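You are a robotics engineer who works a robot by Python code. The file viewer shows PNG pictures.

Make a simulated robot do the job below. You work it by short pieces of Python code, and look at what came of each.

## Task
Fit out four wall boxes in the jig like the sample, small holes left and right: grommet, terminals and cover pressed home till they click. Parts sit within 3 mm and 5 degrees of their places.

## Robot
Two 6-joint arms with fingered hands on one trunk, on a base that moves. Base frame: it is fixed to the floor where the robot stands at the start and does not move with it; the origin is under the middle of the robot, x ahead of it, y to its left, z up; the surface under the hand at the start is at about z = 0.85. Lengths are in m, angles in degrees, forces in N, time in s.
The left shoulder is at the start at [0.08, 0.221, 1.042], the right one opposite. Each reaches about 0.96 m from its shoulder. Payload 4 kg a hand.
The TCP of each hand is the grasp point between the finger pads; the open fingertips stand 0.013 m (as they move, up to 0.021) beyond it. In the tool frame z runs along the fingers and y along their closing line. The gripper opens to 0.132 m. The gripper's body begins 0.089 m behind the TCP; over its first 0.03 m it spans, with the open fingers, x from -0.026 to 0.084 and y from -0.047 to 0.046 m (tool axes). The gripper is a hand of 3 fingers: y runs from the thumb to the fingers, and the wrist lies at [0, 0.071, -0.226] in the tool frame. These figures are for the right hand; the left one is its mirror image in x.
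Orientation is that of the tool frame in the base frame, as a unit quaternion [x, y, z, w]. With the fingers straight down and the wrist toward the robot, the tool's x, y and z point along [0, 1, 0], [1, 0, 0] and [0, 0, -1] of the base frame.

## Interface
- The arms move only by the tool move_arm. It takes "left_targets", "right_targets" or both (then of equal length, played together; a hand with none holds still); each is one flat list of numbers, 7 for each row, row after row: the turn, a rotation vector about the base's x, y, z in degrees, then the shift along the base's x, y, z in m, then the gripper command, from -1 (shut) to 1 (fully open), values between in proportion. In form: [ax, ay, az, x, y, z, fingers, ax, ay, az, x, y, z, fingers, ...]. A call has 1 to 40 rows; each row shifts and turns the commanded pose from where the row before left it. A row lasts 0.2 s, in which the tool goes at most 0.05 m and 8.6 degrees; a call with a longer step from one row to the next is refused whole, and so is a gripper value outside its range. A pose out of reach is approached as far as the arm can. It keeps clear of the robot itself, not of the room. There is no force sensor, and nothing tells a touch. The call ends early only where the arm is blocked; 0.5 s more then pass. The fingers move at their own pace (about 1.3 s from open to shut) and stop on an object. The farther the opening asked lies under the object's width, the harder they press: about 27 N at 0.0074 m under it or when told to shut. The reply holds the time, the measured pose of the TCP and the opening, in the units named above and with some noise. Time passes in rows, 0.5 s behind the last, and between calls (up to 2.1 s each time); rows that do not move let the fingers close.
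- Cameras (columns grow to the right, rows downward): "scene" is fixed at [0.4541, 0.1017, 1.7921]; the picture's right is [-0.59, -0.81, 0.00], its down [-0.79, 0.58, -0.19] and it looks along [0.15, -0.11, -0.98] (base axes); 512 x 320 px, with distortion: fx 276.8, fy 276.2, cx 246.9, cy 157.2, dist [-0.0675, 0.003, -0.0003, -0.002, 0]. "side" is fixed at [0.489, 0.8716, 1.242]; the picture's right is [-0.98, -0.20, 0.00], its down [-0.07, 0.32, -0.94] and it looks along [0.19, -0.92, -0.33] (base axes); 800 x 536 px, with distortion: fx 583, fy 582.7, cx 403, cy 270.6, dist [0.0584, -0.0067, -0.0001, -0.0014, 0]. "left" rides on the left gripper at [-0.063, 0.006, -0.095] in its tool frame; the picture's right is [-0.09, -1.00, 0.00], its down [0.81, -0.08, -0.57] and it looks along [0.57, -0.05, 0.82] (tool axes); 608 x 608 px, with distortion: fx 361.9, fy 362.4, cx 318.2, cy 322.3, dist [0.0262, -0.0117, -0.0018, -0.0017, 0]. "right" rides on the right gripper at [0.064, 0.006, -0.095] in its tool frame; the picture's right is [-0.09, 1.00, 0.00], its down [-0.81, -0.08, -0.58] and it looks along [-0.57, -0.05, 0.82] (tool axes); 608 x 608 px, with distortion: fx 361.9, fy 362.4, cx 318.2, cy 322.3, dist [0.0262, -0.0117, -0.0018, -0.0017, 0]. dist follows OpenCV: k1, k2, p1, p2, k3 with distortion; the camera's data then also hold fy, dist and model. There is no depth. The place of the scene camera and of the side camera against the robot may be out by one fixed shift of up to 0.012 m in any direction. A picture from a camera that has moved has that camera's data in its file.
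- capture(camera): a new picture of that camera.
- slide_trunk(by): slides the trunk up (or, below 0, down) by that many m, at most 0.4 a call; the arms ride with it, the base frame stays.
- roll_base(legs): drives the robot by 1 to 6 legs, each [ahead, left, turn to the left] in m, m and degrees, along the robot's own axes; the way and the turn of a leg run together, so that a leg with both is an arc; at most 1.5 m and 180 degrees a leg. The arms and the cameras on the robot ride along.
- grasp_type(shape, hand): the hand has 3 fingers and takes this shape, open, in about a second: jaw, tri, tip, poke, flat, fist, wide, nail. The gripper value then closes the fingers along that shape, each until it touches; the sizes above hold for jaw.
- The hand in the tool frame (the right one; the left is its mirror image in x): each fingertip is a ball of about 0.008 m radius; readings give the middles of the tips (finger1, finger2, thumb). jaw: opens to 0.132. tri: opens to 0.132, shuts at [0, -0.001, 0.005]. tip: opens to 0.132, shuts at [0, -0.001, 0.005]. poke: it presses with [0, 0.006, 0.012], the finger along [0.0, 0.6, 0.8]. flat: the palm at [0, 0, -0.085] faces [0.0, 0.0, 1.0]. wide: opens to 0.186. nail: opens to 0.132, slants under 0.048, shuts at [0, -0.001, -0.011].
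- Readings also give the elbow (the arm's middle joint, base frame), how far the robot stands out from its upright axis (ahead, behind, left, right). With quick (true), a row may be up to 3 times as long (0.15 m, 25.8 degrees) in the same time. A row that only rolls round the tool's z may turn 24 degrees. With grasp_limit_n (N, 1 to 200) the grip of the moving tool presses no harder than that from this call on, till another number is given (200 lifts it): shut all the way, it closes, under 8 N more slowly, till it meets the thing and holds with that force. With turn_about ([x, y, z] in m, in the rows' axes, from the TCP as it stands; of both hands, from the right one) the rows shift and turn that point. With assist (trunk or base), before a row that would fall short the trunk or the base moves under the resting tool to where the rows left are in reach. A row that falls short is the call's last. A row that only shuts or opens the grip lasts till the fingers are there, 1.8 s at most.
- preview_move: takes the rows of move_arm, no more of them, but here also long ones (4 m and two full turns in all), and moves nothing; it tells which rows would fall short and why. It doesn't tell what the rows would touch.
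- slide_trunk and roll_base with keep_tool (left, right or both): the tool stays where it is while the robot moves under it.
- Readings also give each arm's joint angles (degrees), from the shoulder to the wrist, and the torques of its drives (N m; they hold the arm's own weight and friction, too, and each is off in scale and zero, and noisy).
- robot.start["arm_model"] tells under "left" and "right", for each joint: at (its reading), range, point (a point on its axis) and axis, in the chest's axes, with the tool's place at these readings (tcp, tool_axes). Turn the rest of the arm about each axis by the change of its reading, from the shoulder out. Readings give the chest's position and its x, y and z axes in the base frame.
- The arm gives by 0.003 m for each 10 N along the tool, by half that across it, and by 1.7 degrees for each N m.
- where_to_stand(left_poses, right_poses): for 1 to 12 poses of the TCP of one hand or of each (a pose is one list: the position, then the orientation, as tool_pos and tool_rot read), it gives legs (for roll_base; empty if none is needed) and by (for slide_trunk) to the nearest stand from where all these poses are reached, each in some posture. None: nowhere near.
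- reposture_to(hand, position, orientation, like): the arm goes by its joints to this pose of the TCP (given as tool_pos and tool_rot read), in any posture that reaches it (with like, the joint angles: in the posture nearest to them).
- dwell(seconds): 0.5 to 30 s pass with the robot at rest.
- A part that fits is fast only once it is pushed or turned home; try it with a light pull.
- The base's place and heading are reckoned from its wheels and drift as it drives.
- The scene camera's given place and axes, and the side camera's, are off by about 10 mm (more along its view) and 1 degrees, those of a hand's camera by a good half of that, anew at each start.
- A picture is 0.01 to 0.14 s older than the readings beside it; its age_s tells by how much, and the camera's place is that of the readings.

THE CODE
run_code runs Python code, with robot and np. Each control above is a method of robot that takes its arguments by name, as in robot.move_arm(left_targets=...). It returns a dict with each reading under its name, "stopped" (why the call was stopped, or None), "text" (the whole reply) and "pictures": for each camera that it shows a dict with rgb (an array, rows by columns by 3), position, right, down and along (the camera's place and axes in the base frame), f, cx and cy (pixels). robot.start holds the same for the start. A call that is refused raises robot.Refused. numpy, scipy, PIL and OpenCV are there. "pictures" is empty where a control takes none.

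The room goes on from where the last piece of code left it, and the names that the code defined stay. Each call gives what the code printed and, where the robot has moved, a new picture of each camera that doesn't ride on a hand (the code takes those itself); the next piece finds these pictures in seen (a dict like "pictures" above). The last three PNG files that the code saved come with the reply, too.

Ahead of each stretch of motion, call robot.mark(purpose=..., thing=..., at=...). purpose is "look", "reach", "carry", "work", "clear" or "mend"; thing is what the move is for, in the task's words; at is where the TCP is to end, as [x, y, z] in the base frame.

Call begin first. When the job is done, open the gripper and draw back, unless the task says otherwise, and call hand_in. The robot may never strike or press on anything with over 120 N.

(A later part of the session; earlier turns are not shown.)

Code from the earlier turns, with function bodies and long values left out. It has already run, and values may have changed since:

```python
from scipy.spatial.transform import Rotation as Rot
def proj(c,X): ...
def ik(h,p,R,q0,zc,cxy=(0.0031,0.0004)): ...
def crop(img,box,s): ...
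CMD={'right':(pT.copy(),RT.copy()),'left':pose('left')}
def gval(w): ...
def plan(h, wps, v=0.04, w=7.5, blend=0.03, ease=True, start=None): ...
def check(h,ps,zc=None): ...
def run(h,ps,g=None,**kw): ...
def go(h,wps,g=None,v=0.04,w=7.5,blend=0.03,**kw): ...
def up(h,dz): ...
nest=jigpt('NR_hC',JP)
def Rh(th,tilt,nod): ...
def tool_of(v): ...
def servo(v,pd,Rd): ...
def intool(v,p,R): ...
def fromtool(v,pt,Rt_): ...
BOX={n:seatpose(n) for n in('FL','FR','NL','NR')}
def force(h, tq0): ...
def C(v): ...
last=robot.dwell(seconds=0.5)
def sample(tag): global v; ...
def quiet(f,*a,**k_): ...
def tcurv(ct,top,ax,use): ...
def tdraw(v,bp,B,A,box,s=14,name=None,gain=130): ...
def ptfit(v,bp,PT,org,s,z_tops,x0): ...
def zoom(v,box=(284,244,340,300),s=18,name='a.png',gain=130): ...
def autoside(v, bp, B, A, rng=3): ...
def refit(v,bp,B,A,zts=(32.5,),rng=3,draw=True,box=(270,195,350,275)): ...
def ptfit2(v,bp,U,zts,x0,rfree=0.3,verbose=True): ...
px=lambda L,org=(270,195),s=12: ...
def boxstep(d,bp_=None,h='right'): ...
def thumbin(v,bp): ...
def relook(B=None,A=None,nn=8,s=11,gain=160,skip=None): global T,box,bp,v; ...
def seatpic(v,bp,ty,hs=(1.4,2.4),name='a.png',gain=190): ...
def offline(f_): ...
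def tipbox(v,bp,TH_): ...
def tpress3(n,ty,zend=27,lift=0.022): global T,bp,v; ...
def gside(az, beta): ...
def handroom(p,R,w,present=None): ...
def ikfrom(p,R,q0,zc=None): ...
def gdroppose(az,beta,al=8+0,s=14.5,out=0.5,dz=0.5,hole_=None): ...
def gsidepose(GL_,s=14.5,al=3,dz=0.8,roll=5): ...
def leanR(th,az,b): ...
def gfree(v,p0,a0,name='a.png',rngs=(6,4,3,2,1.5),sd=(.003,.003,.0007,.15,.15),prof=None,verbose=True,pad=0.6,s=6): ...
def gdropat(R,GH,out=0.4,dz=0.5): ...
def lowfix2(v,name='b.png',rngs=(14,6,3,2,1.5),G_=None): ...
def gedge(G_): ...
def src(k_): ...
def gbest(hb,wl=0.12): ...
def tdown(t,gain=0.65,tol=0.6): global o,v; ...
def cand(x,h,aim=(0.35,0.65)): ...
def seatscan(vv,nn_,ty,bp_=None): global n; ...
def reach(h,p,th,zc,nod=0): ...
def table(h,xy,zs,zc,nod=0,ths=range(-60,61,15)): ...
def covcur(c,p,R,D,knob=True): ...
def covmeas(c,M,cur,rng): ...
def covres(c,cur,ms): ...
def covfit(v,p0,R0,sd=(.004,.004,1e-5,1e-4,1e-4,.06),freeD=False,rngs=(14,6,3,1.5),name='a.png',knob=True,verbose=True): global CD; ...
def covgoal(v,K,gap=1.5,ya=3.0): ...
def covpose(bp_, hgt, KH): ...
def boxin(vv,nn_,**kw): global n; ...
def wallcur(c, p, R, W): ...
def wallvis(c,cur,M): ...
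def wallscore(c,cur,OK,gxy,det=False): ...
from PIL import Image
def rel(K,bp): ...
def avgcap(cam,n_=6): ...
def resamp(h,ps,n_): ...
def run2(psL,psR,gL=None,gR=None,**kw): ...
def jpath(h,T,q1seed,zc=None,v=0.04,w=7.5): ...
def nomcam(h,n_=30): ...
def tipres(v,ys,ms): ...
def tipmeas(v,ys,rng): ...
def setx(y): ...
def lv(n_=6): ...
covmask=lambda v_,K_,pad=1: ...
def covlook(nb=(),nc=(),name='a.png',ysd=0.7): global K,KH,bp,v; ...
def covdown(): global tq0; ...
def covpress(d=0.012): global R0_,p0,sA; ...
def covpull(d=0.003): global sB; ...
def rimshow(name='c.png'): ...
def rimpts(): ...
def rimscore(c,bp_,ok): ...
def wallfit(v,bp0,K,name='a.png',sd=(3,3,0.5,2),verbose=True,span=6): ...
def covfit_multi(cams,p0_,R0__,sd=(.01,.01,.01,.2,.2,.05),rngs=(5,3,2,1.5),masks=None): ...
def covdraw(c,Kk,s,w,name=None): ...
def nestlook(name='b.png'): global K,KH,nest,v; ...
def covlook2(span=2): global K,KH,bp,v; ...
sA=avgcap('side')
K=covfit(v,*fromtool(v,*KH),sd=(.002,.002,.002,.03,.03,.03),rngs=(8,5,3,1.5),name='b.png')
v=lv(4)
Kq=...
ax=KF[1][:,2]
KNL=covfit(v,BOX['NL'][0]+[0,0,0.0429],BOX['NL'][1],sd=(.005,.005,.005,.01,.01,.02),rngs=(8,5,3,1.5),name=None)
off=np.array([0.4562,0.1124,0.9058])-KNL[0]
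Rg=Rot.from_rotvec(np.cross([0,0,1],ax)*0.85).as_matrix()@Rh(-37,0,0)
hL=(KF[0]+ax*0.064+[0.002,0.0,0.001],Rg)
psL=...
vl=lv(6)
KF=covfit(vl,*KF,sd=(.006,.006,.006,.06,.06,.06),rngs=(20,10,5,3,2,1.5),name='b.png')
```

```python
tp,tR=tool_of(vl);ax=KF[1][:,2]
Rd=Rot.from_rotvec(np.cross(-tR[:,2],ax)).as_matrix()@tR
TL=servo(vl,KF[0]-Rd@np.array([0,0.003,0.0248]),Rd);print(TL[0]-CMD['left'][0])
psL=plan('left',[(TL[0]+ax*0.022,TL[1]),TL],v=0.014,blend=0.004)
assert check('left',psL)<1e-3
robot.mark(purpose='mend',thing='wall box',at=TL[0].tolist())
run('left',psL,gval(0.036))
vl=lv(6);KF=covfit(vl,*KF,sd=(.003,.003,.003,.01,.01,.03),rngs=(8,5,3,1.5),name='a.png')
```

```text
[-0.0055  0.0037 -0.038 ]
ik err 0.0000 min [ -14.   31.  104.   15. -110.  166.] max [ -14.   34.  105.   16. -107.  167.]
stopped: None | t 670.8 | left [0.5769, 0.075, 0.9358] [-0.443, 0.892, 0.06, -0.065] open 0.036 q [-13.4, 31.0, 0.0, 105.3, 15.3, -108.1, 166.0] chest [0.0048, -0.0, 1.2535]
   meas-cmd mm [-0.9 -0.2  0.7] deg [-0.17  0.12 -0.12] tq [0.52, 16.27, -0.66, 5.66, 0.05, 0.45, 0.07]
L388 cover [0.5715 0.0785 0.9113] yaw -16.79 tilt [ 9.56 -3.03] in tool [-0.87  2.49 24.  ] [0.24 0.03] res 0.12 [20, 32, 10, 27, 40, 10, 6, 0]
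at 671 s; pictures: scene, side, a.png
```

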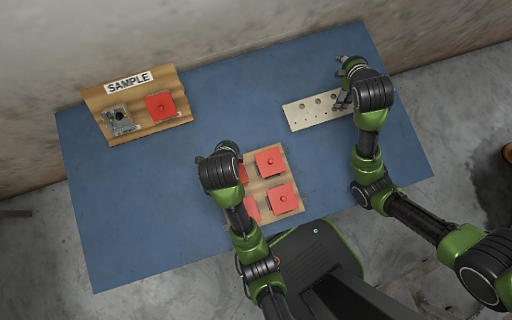

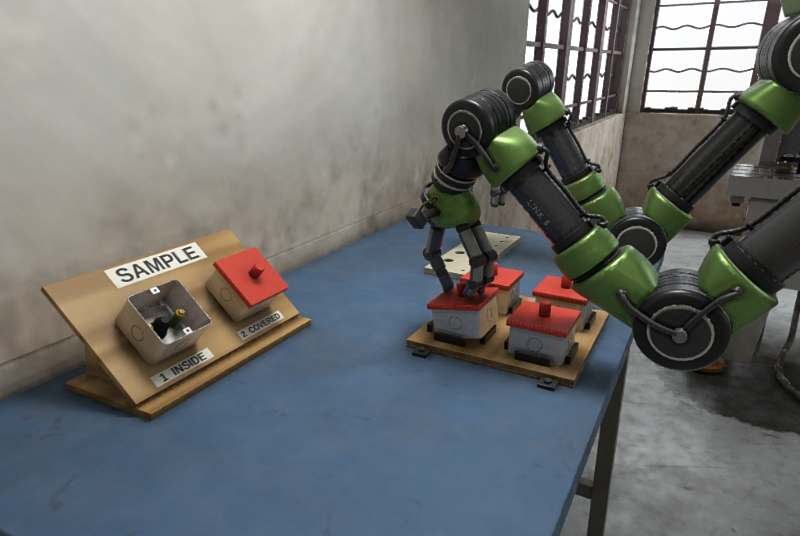

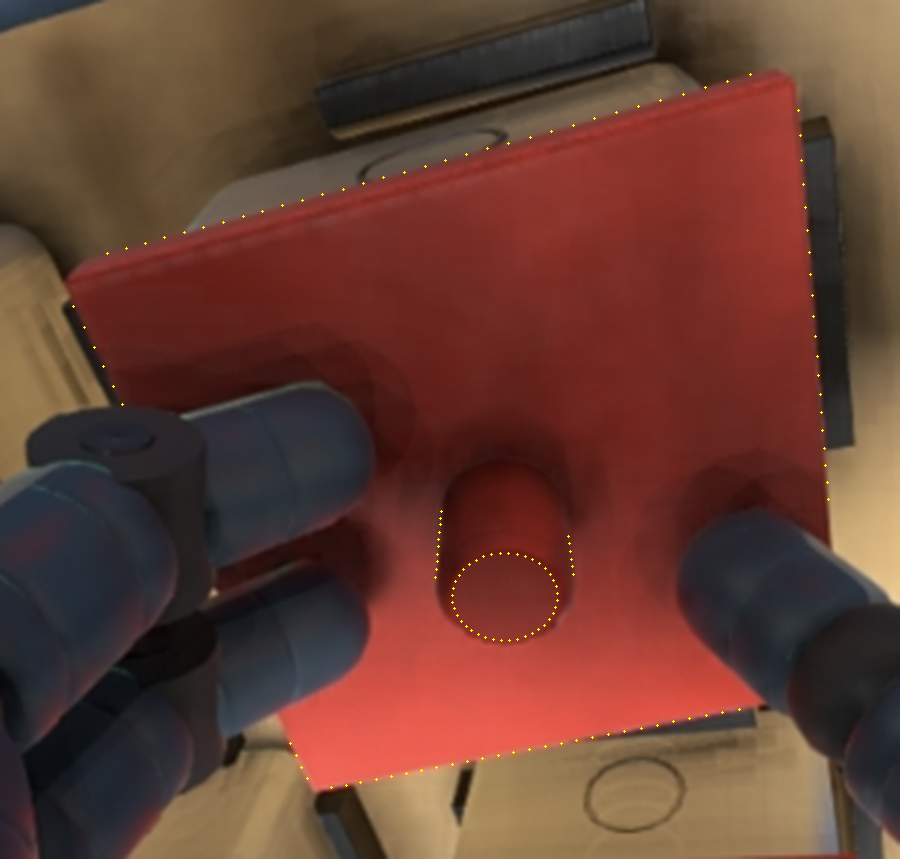

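```python
tp,tR=tool_of(vl);T=(CMD['left'][0]+tR@np.array([-0.0007,-0.0003,-0.0005]),CMD['left'][1])
robot.mark(purpose='mend',thing='wall box',at=T[0].tolist())
run('left',[T]*4,[gval(0.036),-1,-1,-1],grasp_limit_n=14)
vl=lv(6);KF=covfit(vl,*KF,sd=(.003,.003,.003,.03,.03,.04),rngs=(12,8,5,3,1.5),name='a.png');KH=intool(vl,*KF)
```

```text
stopped: None | t 672.9 | left [0.5776, 0.076, 0.9353] [-0.443, 0.892, 0.06, -0.065] open 0.0065 q [-13.4, 31.0, 0.0, 105.1, 15.2, -108.0, 166.0] chest [0.0049, -0.0, 1.2535]
   meas-cmd mm [-0.9  0.4 -0.2] deg [-0.17  0.12 -0.12] tq [1.03, 16.14, -0.48, 5.82, 0.18, 0.2, 0.16]
L389 cover [0.5703 0.0778 0.911 ] yaw -17.01 tilt [ 9.07 -2.68] in tool [ 0.4   4.68 23.55] [0.19 0.61] res 0.08 [25, 32, 8, 17, 11, 0, 0, 5]
at 673 s; pictures: scene, side, a.png
```

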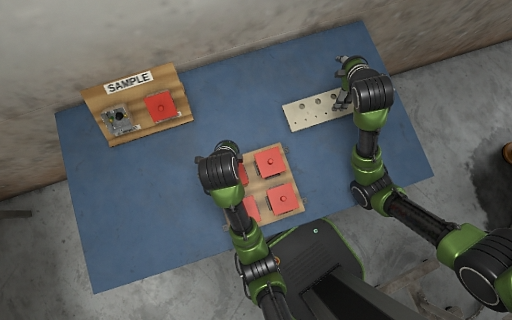

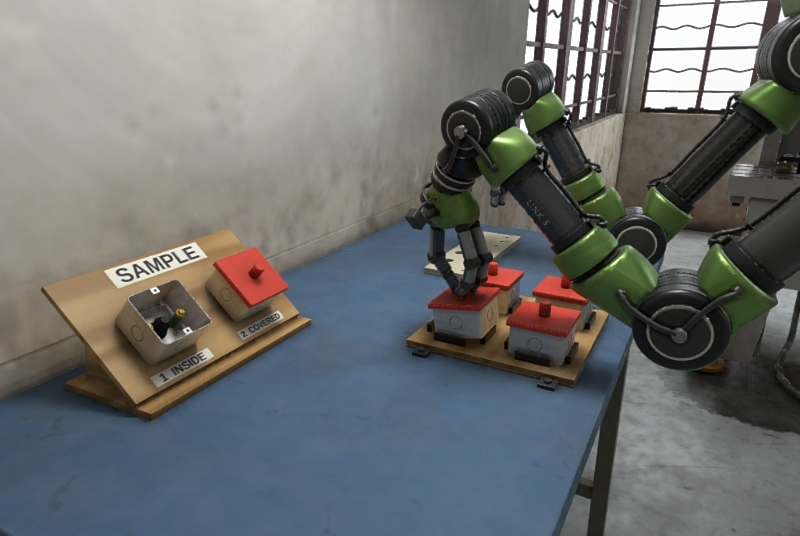

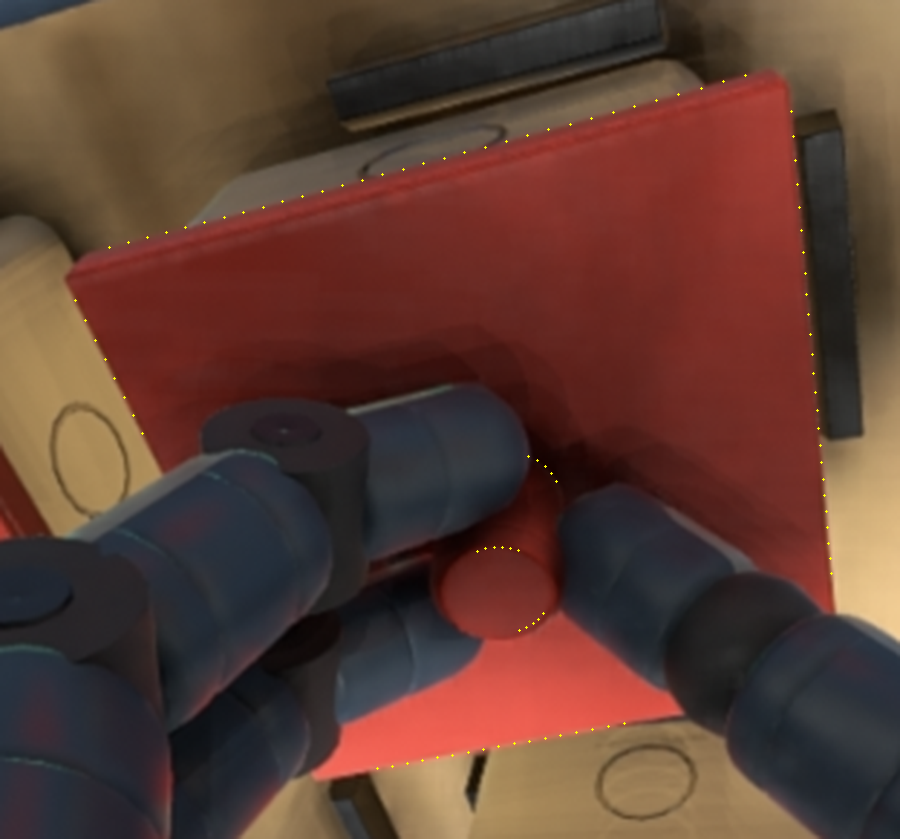

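```python
H_='left';n='FL'
T=servo(vl,*covpose((np.array([0.5715,0.0780,0.8628]),BOX['FL'][1]),-6.1+14,KH));print(T[0]-CMD['left'][0])
ps=[up('left',0.003),up('left',0.008)];ps+=plan('left',[T],start=ps[-1],v=0.005,w=3.0,blend=0.001)
assert check('left',ps)<1e-3
robot.mark(purpose='mend',thing='wall box',at=T[0].tolist())
run('left',ps)
def nestlookL(name='b.png'):
    global v,K,KH,nest
    v=lv(6);K=covfit(v,*fromtool(v,*KH),sd=(.003,.003,.003,.05,.05,.05),rngs=(14,8,5,3,1.5),name=name);KH=intool(v,*K);E=[]
    for q,d in (('FR',[0.0355,0.1196]),('NL',[0.1153,-0.0348])):
        Kq=covfit(v,BOX[q][0]+[0,0,0.0429],BOX[q][1],sd=(.003,.003,.003,.003,.003,.02),rngs=(8,5,3,1.5),name=None,knob=False);E.append(Kq[0]+np.r_[d,-0.0429])
    print('nest',np.round(E,4))
    nest=(np.mean(E,0),BOX['FL'][1]);fl=K[0]-K[1]@[0,0,0.0429];print('floor vs nest',(nest[1].T@(fl-nest[0])*1000).round(2));rel(K,nest)
nestlookL()
```

```text
[-0.0024  0.0013  0.0098]
ik err 0.0000 min [ -13.   27.  104.   15. -108.  165.] max [ -13.   32.  113.   15. -102.  166.]
stopped: None | t 674.8 | left [0.5759, 0.0776, 0.9459] [-0.449, 0.894, 0.006, -0.004] open 0.006 q [-13.2, 26.6, 0.0, 113.8, 15.1, -102.9, 164.8] chest [0.0049, -0.0, 1.2535]
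   meas-cmd mm [-0.2  0.7  0.6] deg [ 0.1   0.2  -0.03] tq [0.49, 14.94, -0.04, 6.1, -0.11, 0.74, 0.02]
L390 cover [0.5715 0.0784 0.9211] yaw -17.96 tilt [-1.91  0.57] in tool [ 0.26  4.37 23.83] [0.81 2.64] res 0.10 [24, 32, 9, 16, 10, 0, 0, 5] 
L390 cover [ 0.5361 -0.0423  0.9066] yaw -16.72 tilt [ 0.34 -0.26] in tool [118.02 -39.67  37.99] [0.12 0.34] res 0.06 [6, 24, 32, 32] 
L390 cover [0.4569 0.112  0.9072] yaw -16.88 tilt [0.08 0.11] in tool [ 41.82 116.06  39.28] [-0.02  0.77] res 0.06 [9, 16, 9, 0] 
nest [[0.5716 0.0773 0.8637]
 [0.5722 0.0772 0.8643]]
floor vs nest [ 0.74  0.93 14.21]
cover vs box [-0.76  0.93  8.09] yaw -1.35 tilt [-2.   -0.01]
at 675 s; pictures: scene, side, b.png
```

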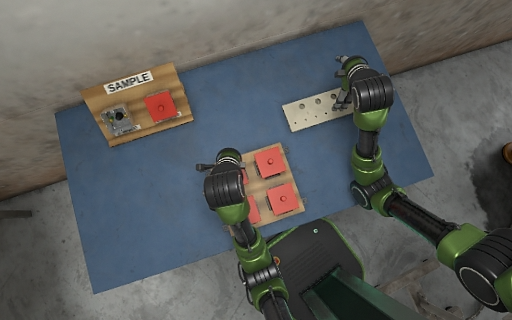

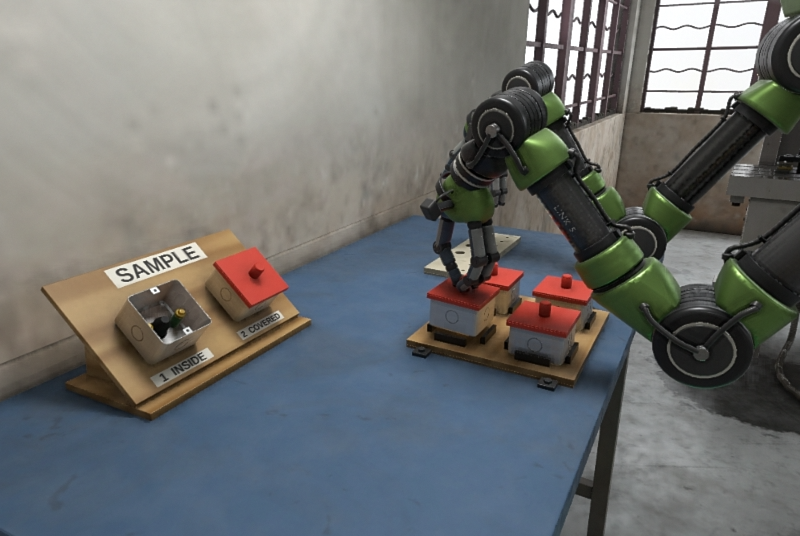

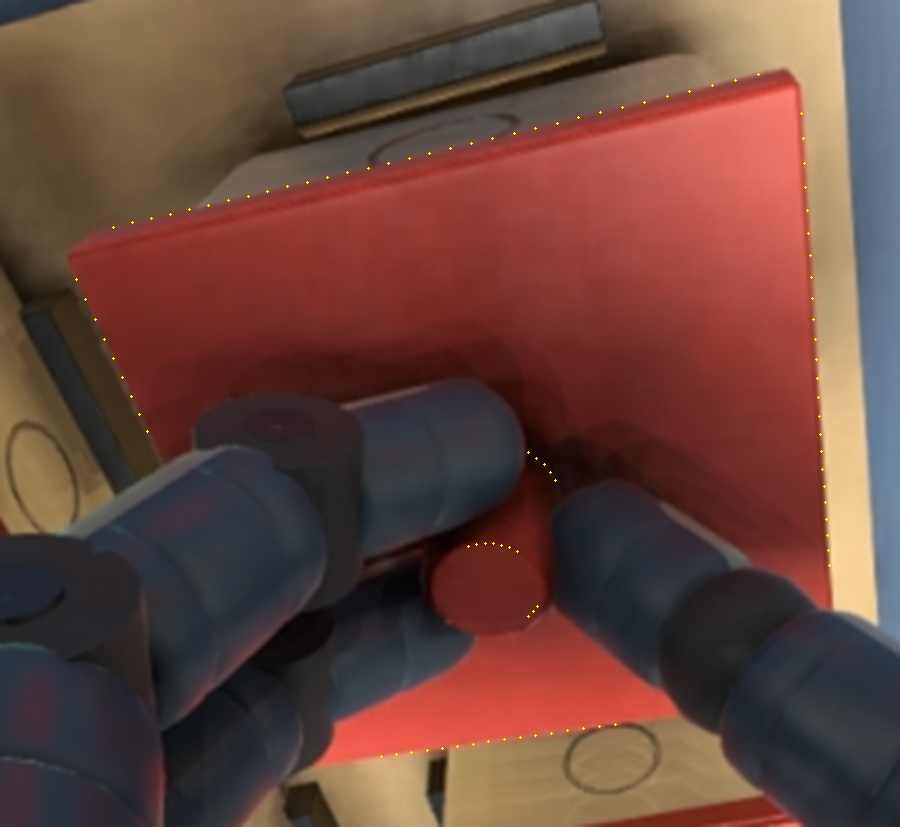

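```python
T=servo(v,*covpose(nest,-6.1+11.5,KH));print(T[0]-CMD['left'][0])
robot.mark(purpose='mend',thing='wall box',at=T[0].tolist())
go('left',[T],v=0.004,w=2.0)
nestlookL()
```

```text
[ 0.0013 -0.0012 -0.0029]
ik err 0.0000 min [ -13.   27.  111.   14. -103.  165.] max [ -13.   27.  112.   15. -103.  166.]
stopped: None | t 675.5 | left [0.5763, 0.0767, 0.9422] [-0.458, 0.889, 0.015, -0.015] open 0.0061 q [-13.5, 27.3, 0.0, 112.3, 14.1, -103.5, 166.1] chest [0.005, -0.0, 1.2535]
   meas-cmd mm [-1.1  1.1 -0.2] deg [-0.08 -0.14 -0.19] tq [0.12, 16.18, -0.46, 5.53, -0.01, 0.52, 0.14]
L391 cover [0.5721 0.0783 0.9189] yaw -16.63 tilt [-0.32  0.01] in tool [ 0.25  4.37 23.78] [0.82 2.42] res 0.10 [24, 32, 9, 17, 12, 0, 0, 5] 
L391 cover [ 0.5365 -0.041   0.9064] yaw -16.48 tilt [ 0.33 -0.26] in tool [117.95 -36.17  36.03] [0.67 1.73] res 0.11 [25, 26, 32, 32] 
L391 cover [0.4566 0.1131 0.9068] yaw -16.90 tilt [0.14 0.09] in tool [ 38.64 118.19  40.58] [0.49 2.09] res 0.08 [11, 15, 7, 3] 
nest [[0.572  0.0786 0.8635]
 [0.5719 0.0783 0.8639]]
floor vs nest [ 0.47 -0.09 12.27]
cover vs box [ 0.24 -0.15  6.17] yaw -0.02 tilt [-0.31 -0.08]
at 676 s; pictures: scene, side, b.png
```

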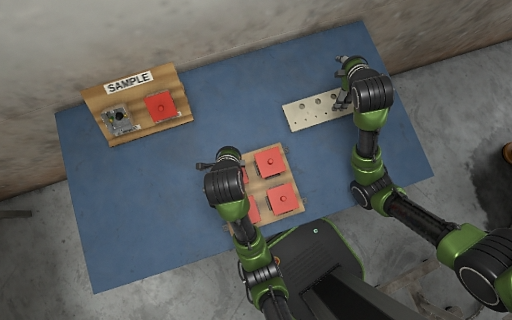

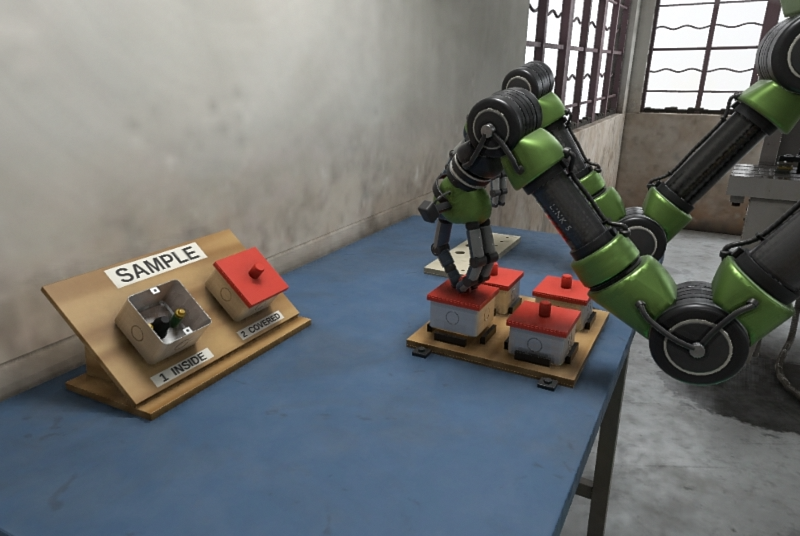

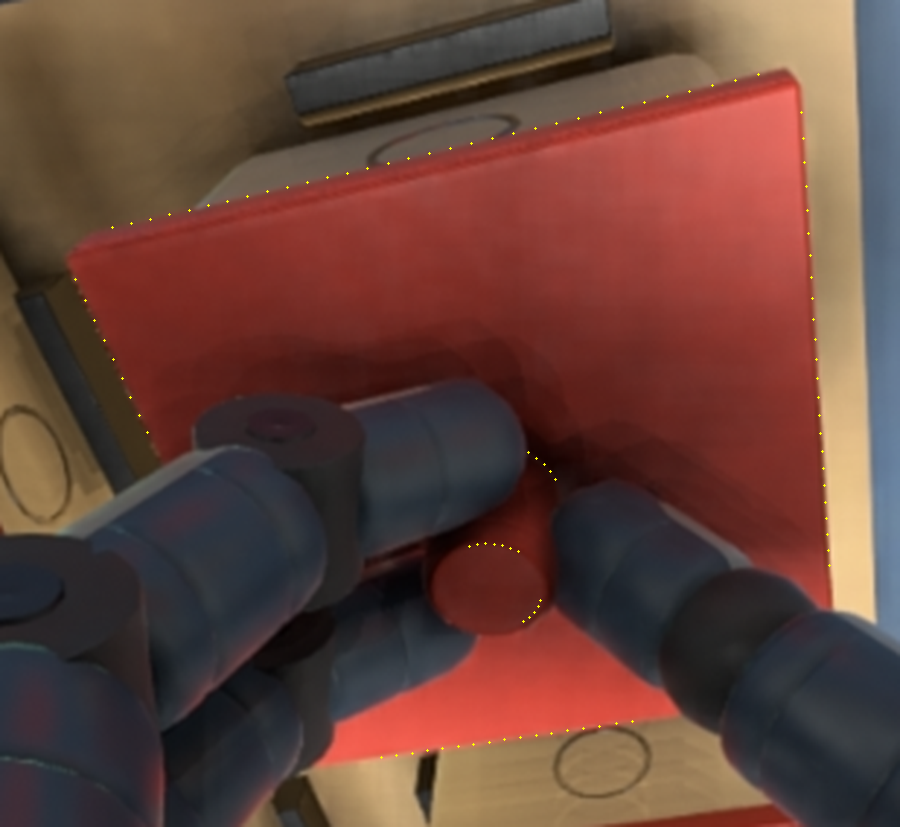

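```python
tq0=np.array(last['left_joint torques'])
T=servo(v,*covpose(nest,-6.1-0.8,KH));print(T[0]-CMD['left'][0])
robot.mark(purpose='mend',thing='wall box',at=T[0].tolist())
go('left',[T],v=0.003)
print('F',force('left',tq0).round(1))
nestlookL()
sC=avgcap('side');u=proj(C('D'),(BOX['FL'][0]+[0,0,0.035])[None])[0].round().astype(int)
im=Image.new('RGB',(1440,720))
for i,s_ in enumerate((sA,sC)): im.paste(crop(s_,np.r_[u-55,u+55],360/55),(720*i,0))
im.save('c.png')
```

```text
[-0.0001  0.0002 -0.0131]
ik err 0.0000 min [ -13.   26.  110.   14. -103.  166.] max [ -13.   27.  111.   14. -101.  166.]
stopped: None | t 677.0 | left [0.577, 0.0753, 0.9296] [-0.459, 0.888, 0.02, -0.017] open 0.0059 q [-13.6, 26.4, 0.0, 111.3, 13.7, -102.2, 165.7] chest [0.0048, 0.0001, 1.2535]
   meas-cmd mm [-0.4 -0.5  0.3] deg [ 0.32  0.01 -0.06] tq [-0.02, 15.78, -0.75, 5.58, 0.04, 0.82, -0.01]
F [-0.3  0.4  0.7]
L392 cover [0.5712 0.0781 0.9048] yaw -16.52 tilt [ 0.32 -0.1 ] in tool [ 0.34  4.19 23.75] [0.57 2.55] res 0.09 [24, 32, 9, 17, 10, 0, 0, 5] 
L392 cover [ 0.5356 -0.041   0.905 ] yaw -16.56 tilt [ 0.26 -0.2 ] in tool [118.04 -35.64  22.89] [0.69 2.55] res 0.08 [30, 29, 32, 26] 
L392 cover [0.456  0.1134 0.9054] yaw -17.05 tilt [0.05 0.11] in tool [ 38.18 118.39  29.31] [0.56 2.89] res 0.08 [14, 11, 2, 5] 
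nest [[0.5711 0.0786 0.8621]
 [0.5713 0.0786 0.8625]]
floor vs nest [-0.12 -0.51 -0.43]
cover vs box [ 0.13 -0.51 -6.53] yaw 0.09 tilt [ 0.34 -0.01]
at 677 s; pictures: scene, side, b.png, c.png
```

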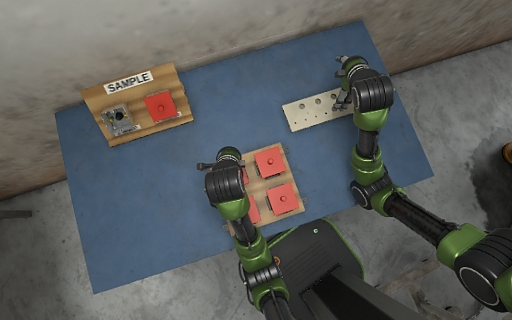

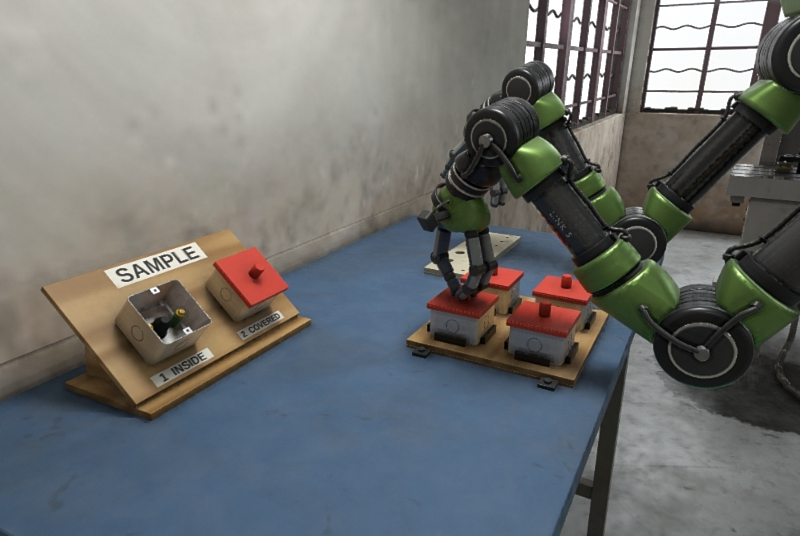

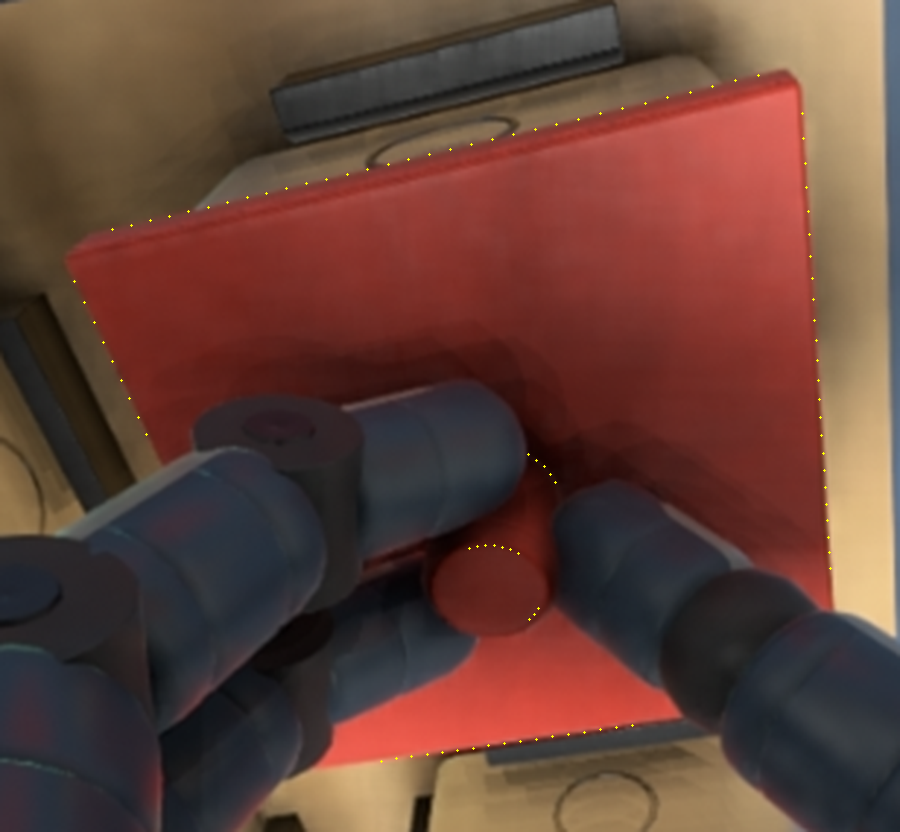

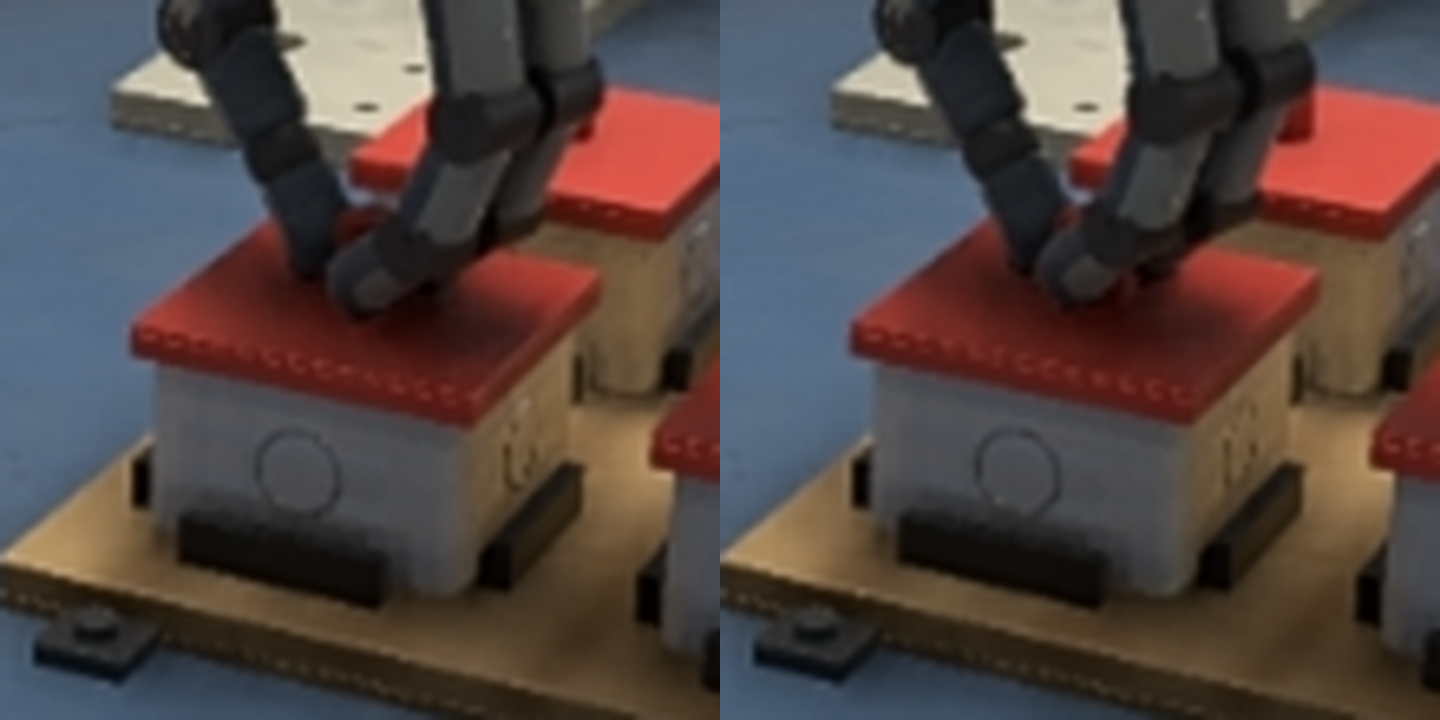

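```python
robot.mark(purpose='clear',thing='wall box',at=CMD['left'][0].tolist())
run('left',[CMD['left']]*3,gval(0.032))
nestlookL();print(last['left_fingertips'])
```

```text
stopped: None | t 679.0 | left [0.577, 0.0745, 0.9313] [-0.459, 0.888, 0.016, -0.019] open 0.0338 q [-13.4, 26.4, 0.0, 111.3, 14.2, -102.1, 165.9] chest [0.0044, -0.0002, 1.2535]
   meas-cmd mm [-0.4 -1.3  2. ] deg [-0.2   0.   -0.05] tq [1.58, 13.9, -0.79, 3.76, -0.02, -0.08, 0.02]
L393 cover [0.572  0.0779 0.9067] yaw -16.49 tilt [-0.02  0.09] in tool [-0.37  4.15 24.38] [1.06 2.63] res 0.12 [17, 32, 7, 28, 30, 10, 4, 1] 
L393 cover [ 0.5363 -0.0412  0.9071] yaw -16.53 tilt [ 0.29 -0.15] in tool [117.45 -35.59  24.51] [1.07 2.25] res 0.08 [32, 32, 32, 27] 
L393 cover [0.4569 0.113  0.9075] yaw -16.89 tilt [0.07 0.1 ] in tool [ 37.52 118.34  29.45] [0.99 2.57] res 0.09 [11, 11, 1, 0] 
nest [[0.5718 0.0784 0.8642]
 [0.5722 0.0782 0.8646]]
floor vs nest [ 0.19 -0.45 -0.59]
cover vs box [ 0.16 -0.39 -6.69] yaw 0.12 tilt [-0.04  0.08]
[[-0.0116, 0.0238, 0.0043], [0.0124, 0.0239, 0.0052], [0.0, -0.0278, 0.0054]]
at 679 s; pictures: scene, side, b.png
```

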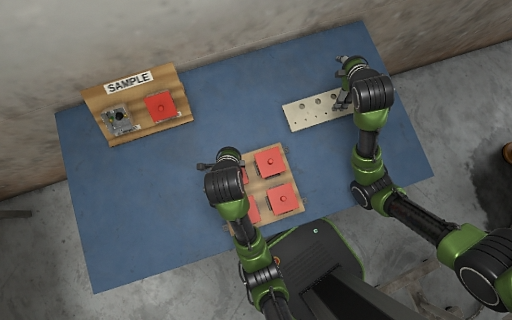

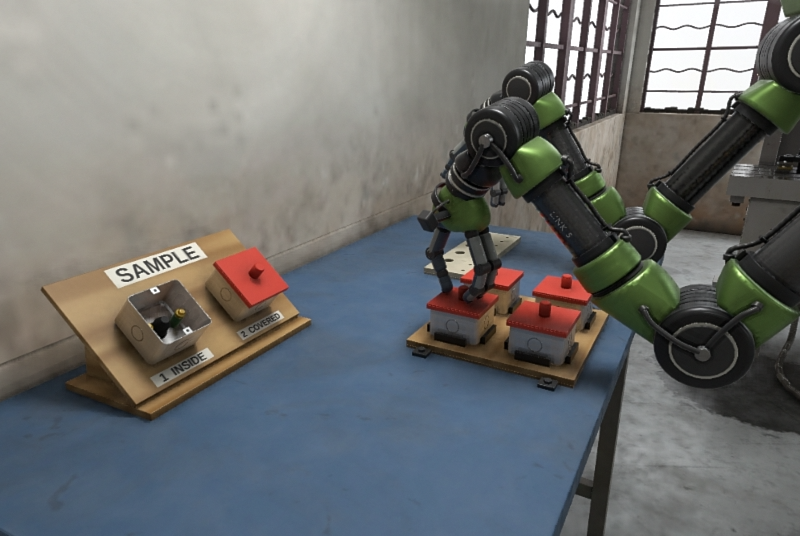

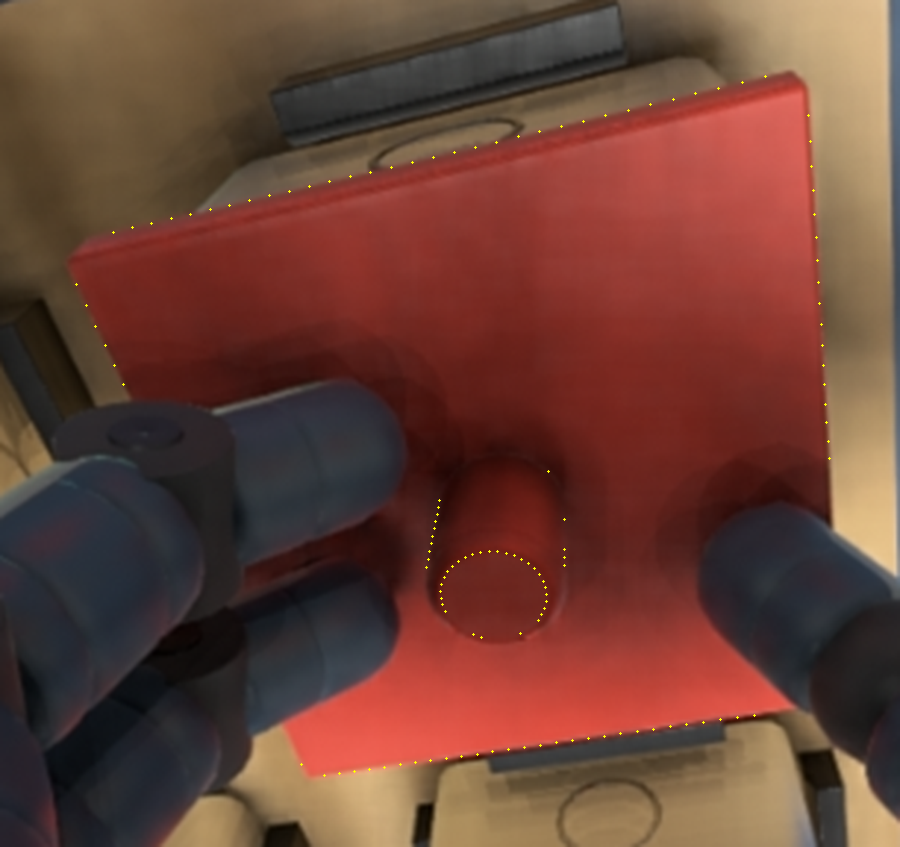

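```python
robot.mark(purpose='clear',thing='wall box',at=(CMD['left'][0]+[0,0,0.006]).tolist())
run('left',[up('left',0.002),up('left',0.004),up('left',0.006)])
nestlookL();print(last['left_fingertips'])
```

```text
stopped: None | t 680.1 | left [0.5766, 0.0761, 0.9355] [-0.46, 0.888, 0.018, -0.02] open 0.0317 q [-13.4, 27.1, 0.0, 111.3, 14.3, -103.0, 166.1] chest [0.0046, -0.0, 1.2535]
   meas-cmd mm [-0.8  0.3  0.2] deg [-0.04  0.21  0.05] tq [0.75, 15.82, -0.38, 5.63, 0.13, 0.38, 0.05]
L394 cover [0.5716 0.0776 0.9051] yaw -16.49 tilt [-0.05  0.11] in tool [ 0.35  4.02 29.65] [1.15 3.  ] res 0.12 [19, 32, 7, 26, 32, 10, 10, 0] 
L394 cover [ 0.536  -0.0413  0.9056] yaw -16.43 tilt [ 0.32 -0.18] in tool [117.97 -35.67  29.62] [1.17 2.53] res 0.12 [32, 32, 32, 28] 
L394 cover [0.4565 0.1127 0.9061] yaw -16.91 tilt [0.06 0.09] in tool [ 38.16 118.13  35.19] [1.1 2.9] res 0.09 [12, 13, 2, 0] 
nest [[0.5715 0.0783 0.8627]
 [0.5718 0.0779 0.8632]]
floor vs nest [ 0.16 -0.57 -0.77]
cover vs box [ 0.09 -0.5  -6.87] yaw 0.12 tilt [-0.08  0.09]
[[-0.0116, 0.0238, 0.0043], [0.0124, 0.0239, 0.0052], [-0.0004, -0.0247, 0.0039]]
at 680 s; pictures: scene, side, b.png
```

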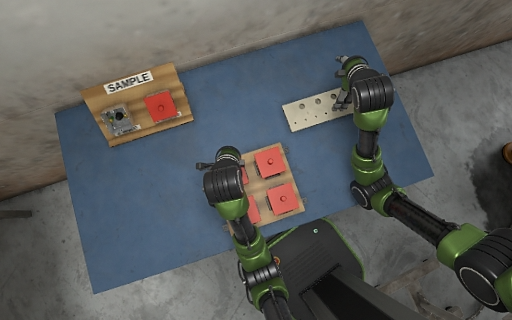

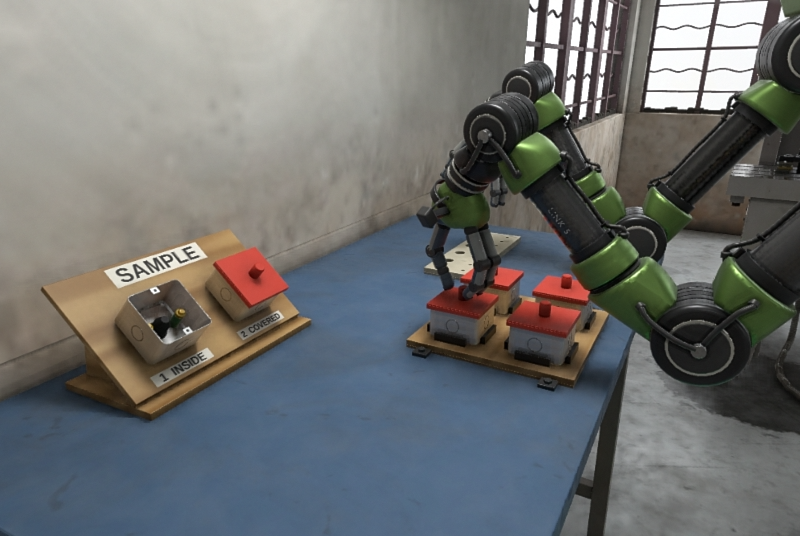

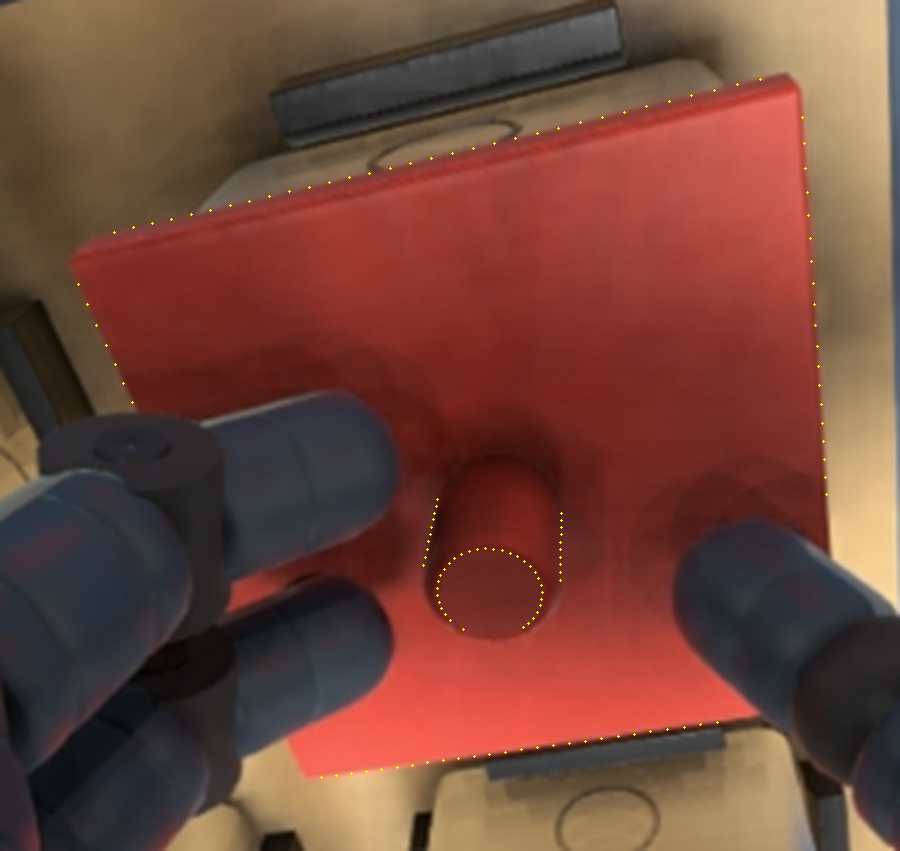

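```python
restL=(np.array([0.64,0.36,1.04]),Rh(-28,0,12))
psL=[up('left',0.008),up('left',0.022),up('left',0.036),up('left',0.048),up('left',0.056)]
psL+=plan('left',[restL],start=psL[-1]);assert check('left',psL)<1e-3
robot.mark(purpose='clear',thing='wall box',at=restL[0].tolist())
run('left',psL,[gval(0.032)]*6+[1.0]*(len(psL)-6))
cS=dict(C('S'));cS['rgb']=avgcap('scene',10);cD=dict(C('D'));cD['rgb']=avgcap('side',10)
crop(cD['rgb'],np.array([400,230,620,400]),5).save('a.png');crop(cS['rgb'],np.array([195,130,320,245]),8).save('b.png')
v=lv(6)
for q in BOX:
    print(q,end=' ');Kq=covfit(v,BOX[q][0]+[0,0,0.0429],BOX[q][1],sd=(.006,.006,.006,.1,.1,.05),rngs=(10,8,5,3,1.5),name=None)
u=proj(C(v),np.array([[0.496,0.035,0.89]]))[0].round().astype(int);crop(C(v)['rgb'],np.r_[u-[135,115],u+[135,115]],4).save('c.png')
print(last['left_opening'],last['right_opening'])
```

```text
ik err 0.0000 min [ -13.   28.  105.   14. -110.  153.] max [  23.   39.  114.   39. -102.  168.]
stopped: None | t 683.8 | left [0.6396, 0.3606, 1.0404] [-0.512, 0.853, -0.089, 0.054] open 0.1304 q [23.1, 39.5, 0.0, 106.1, 39.1, -103.1, 153.1] chest [0.0044, -0.0004, 1.2524]
   meas-cmd mm [-0.4  0.6  0.4] deg [ 0.07  0.02 -0.05] tq [0.31, 18.72, -0.18, 3.95, 0.15, 0.84, 0.06]
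FL L395 cover [0.5732 0.079  0.909 ] yaw -16.54 tilt [ 0.14 -0.41] in tool [277.49 -43.9  143.55] [  0.39 -12.18] res 0.07 [32, 32, 32, 32, 38, 10, 10, 0] 
FR L395 cover [ 0.5372 -0.0406  0.9086] yaw -16.32 tilt [ 0.21 -0.26] in tool [399.99 -67.69 149.19] [  0.22 -12.18] res 0.08 [32, 32, 32, 28, 27, 10, 10, 0] 
NL L395 cover [0.4555 0.1084 0.9057] yaw -16.80 tilt [0.44 0.25] in tool [306.91  71.93 122.42] [ -0.34 -12.15] res 0.07 [32, 32, 32, 32, 36, 10, 10, 0] 
NR L395 cover [ 0.4212 -0.0094  0.9072] yaw -17.32 tilt [ 0.41 -0.06] in tool [426.97  47.02 126.36] [ -0.06 -12.26] res 0.07 [32, 32, 32, 26, 18, 10, 10, 0] 
0.1304 0.1317
at 684 s; pictures: scene, side, a.png, b.png, c.png
```

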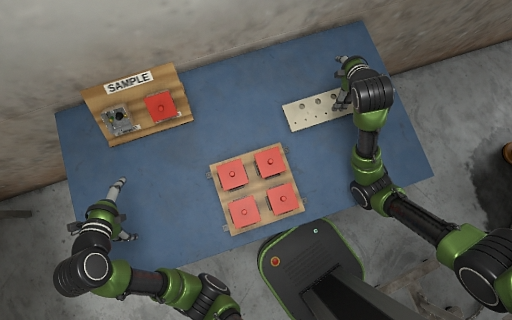

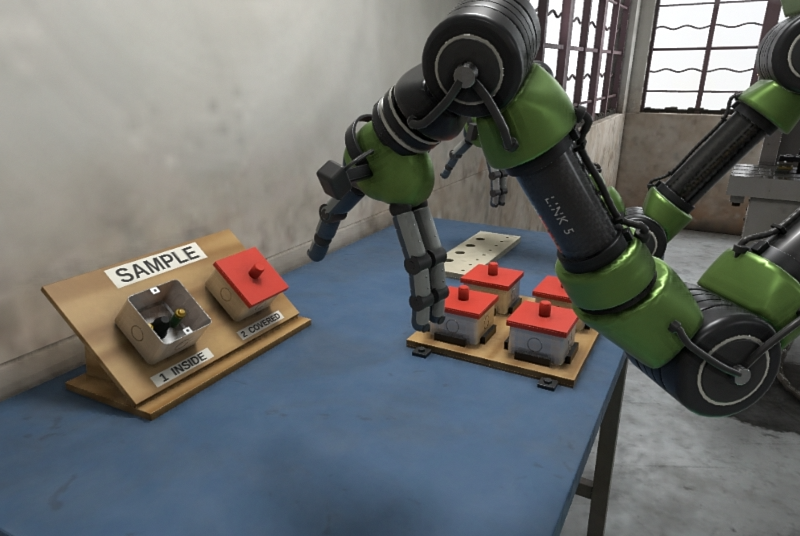

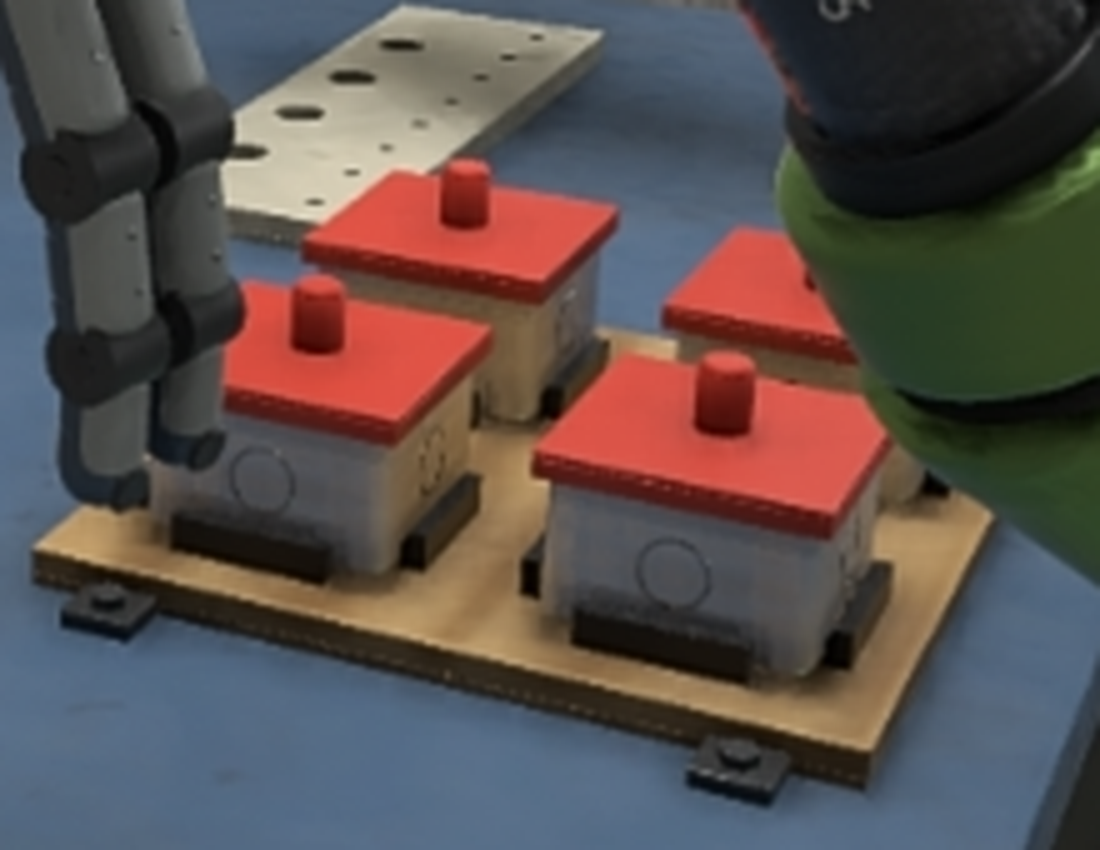

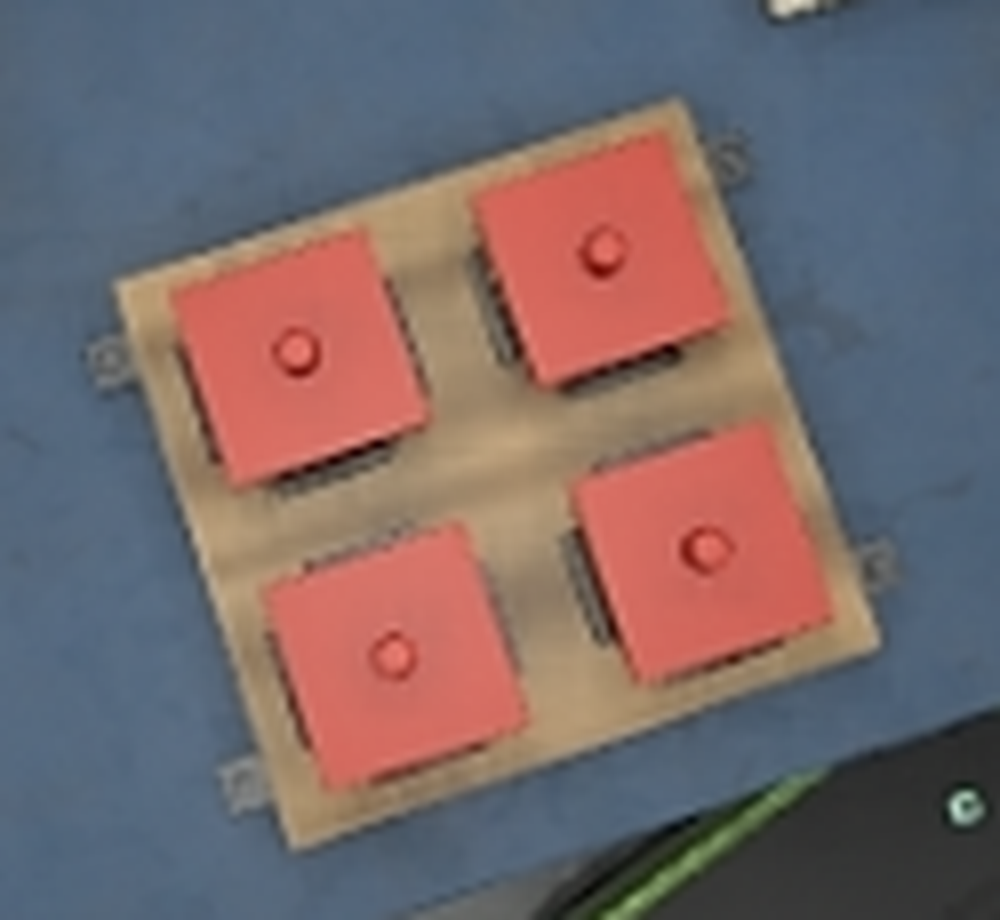

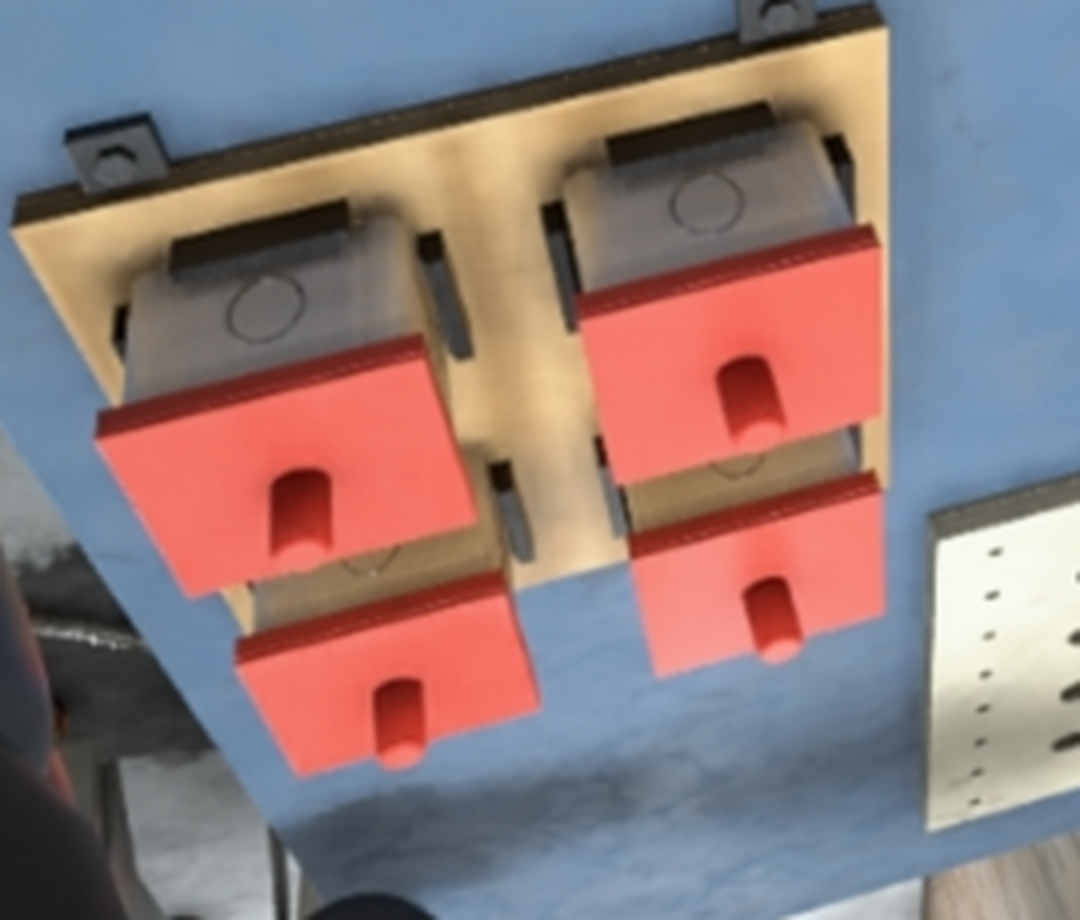

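Request:
hand_in()

```text
Handed in.
```

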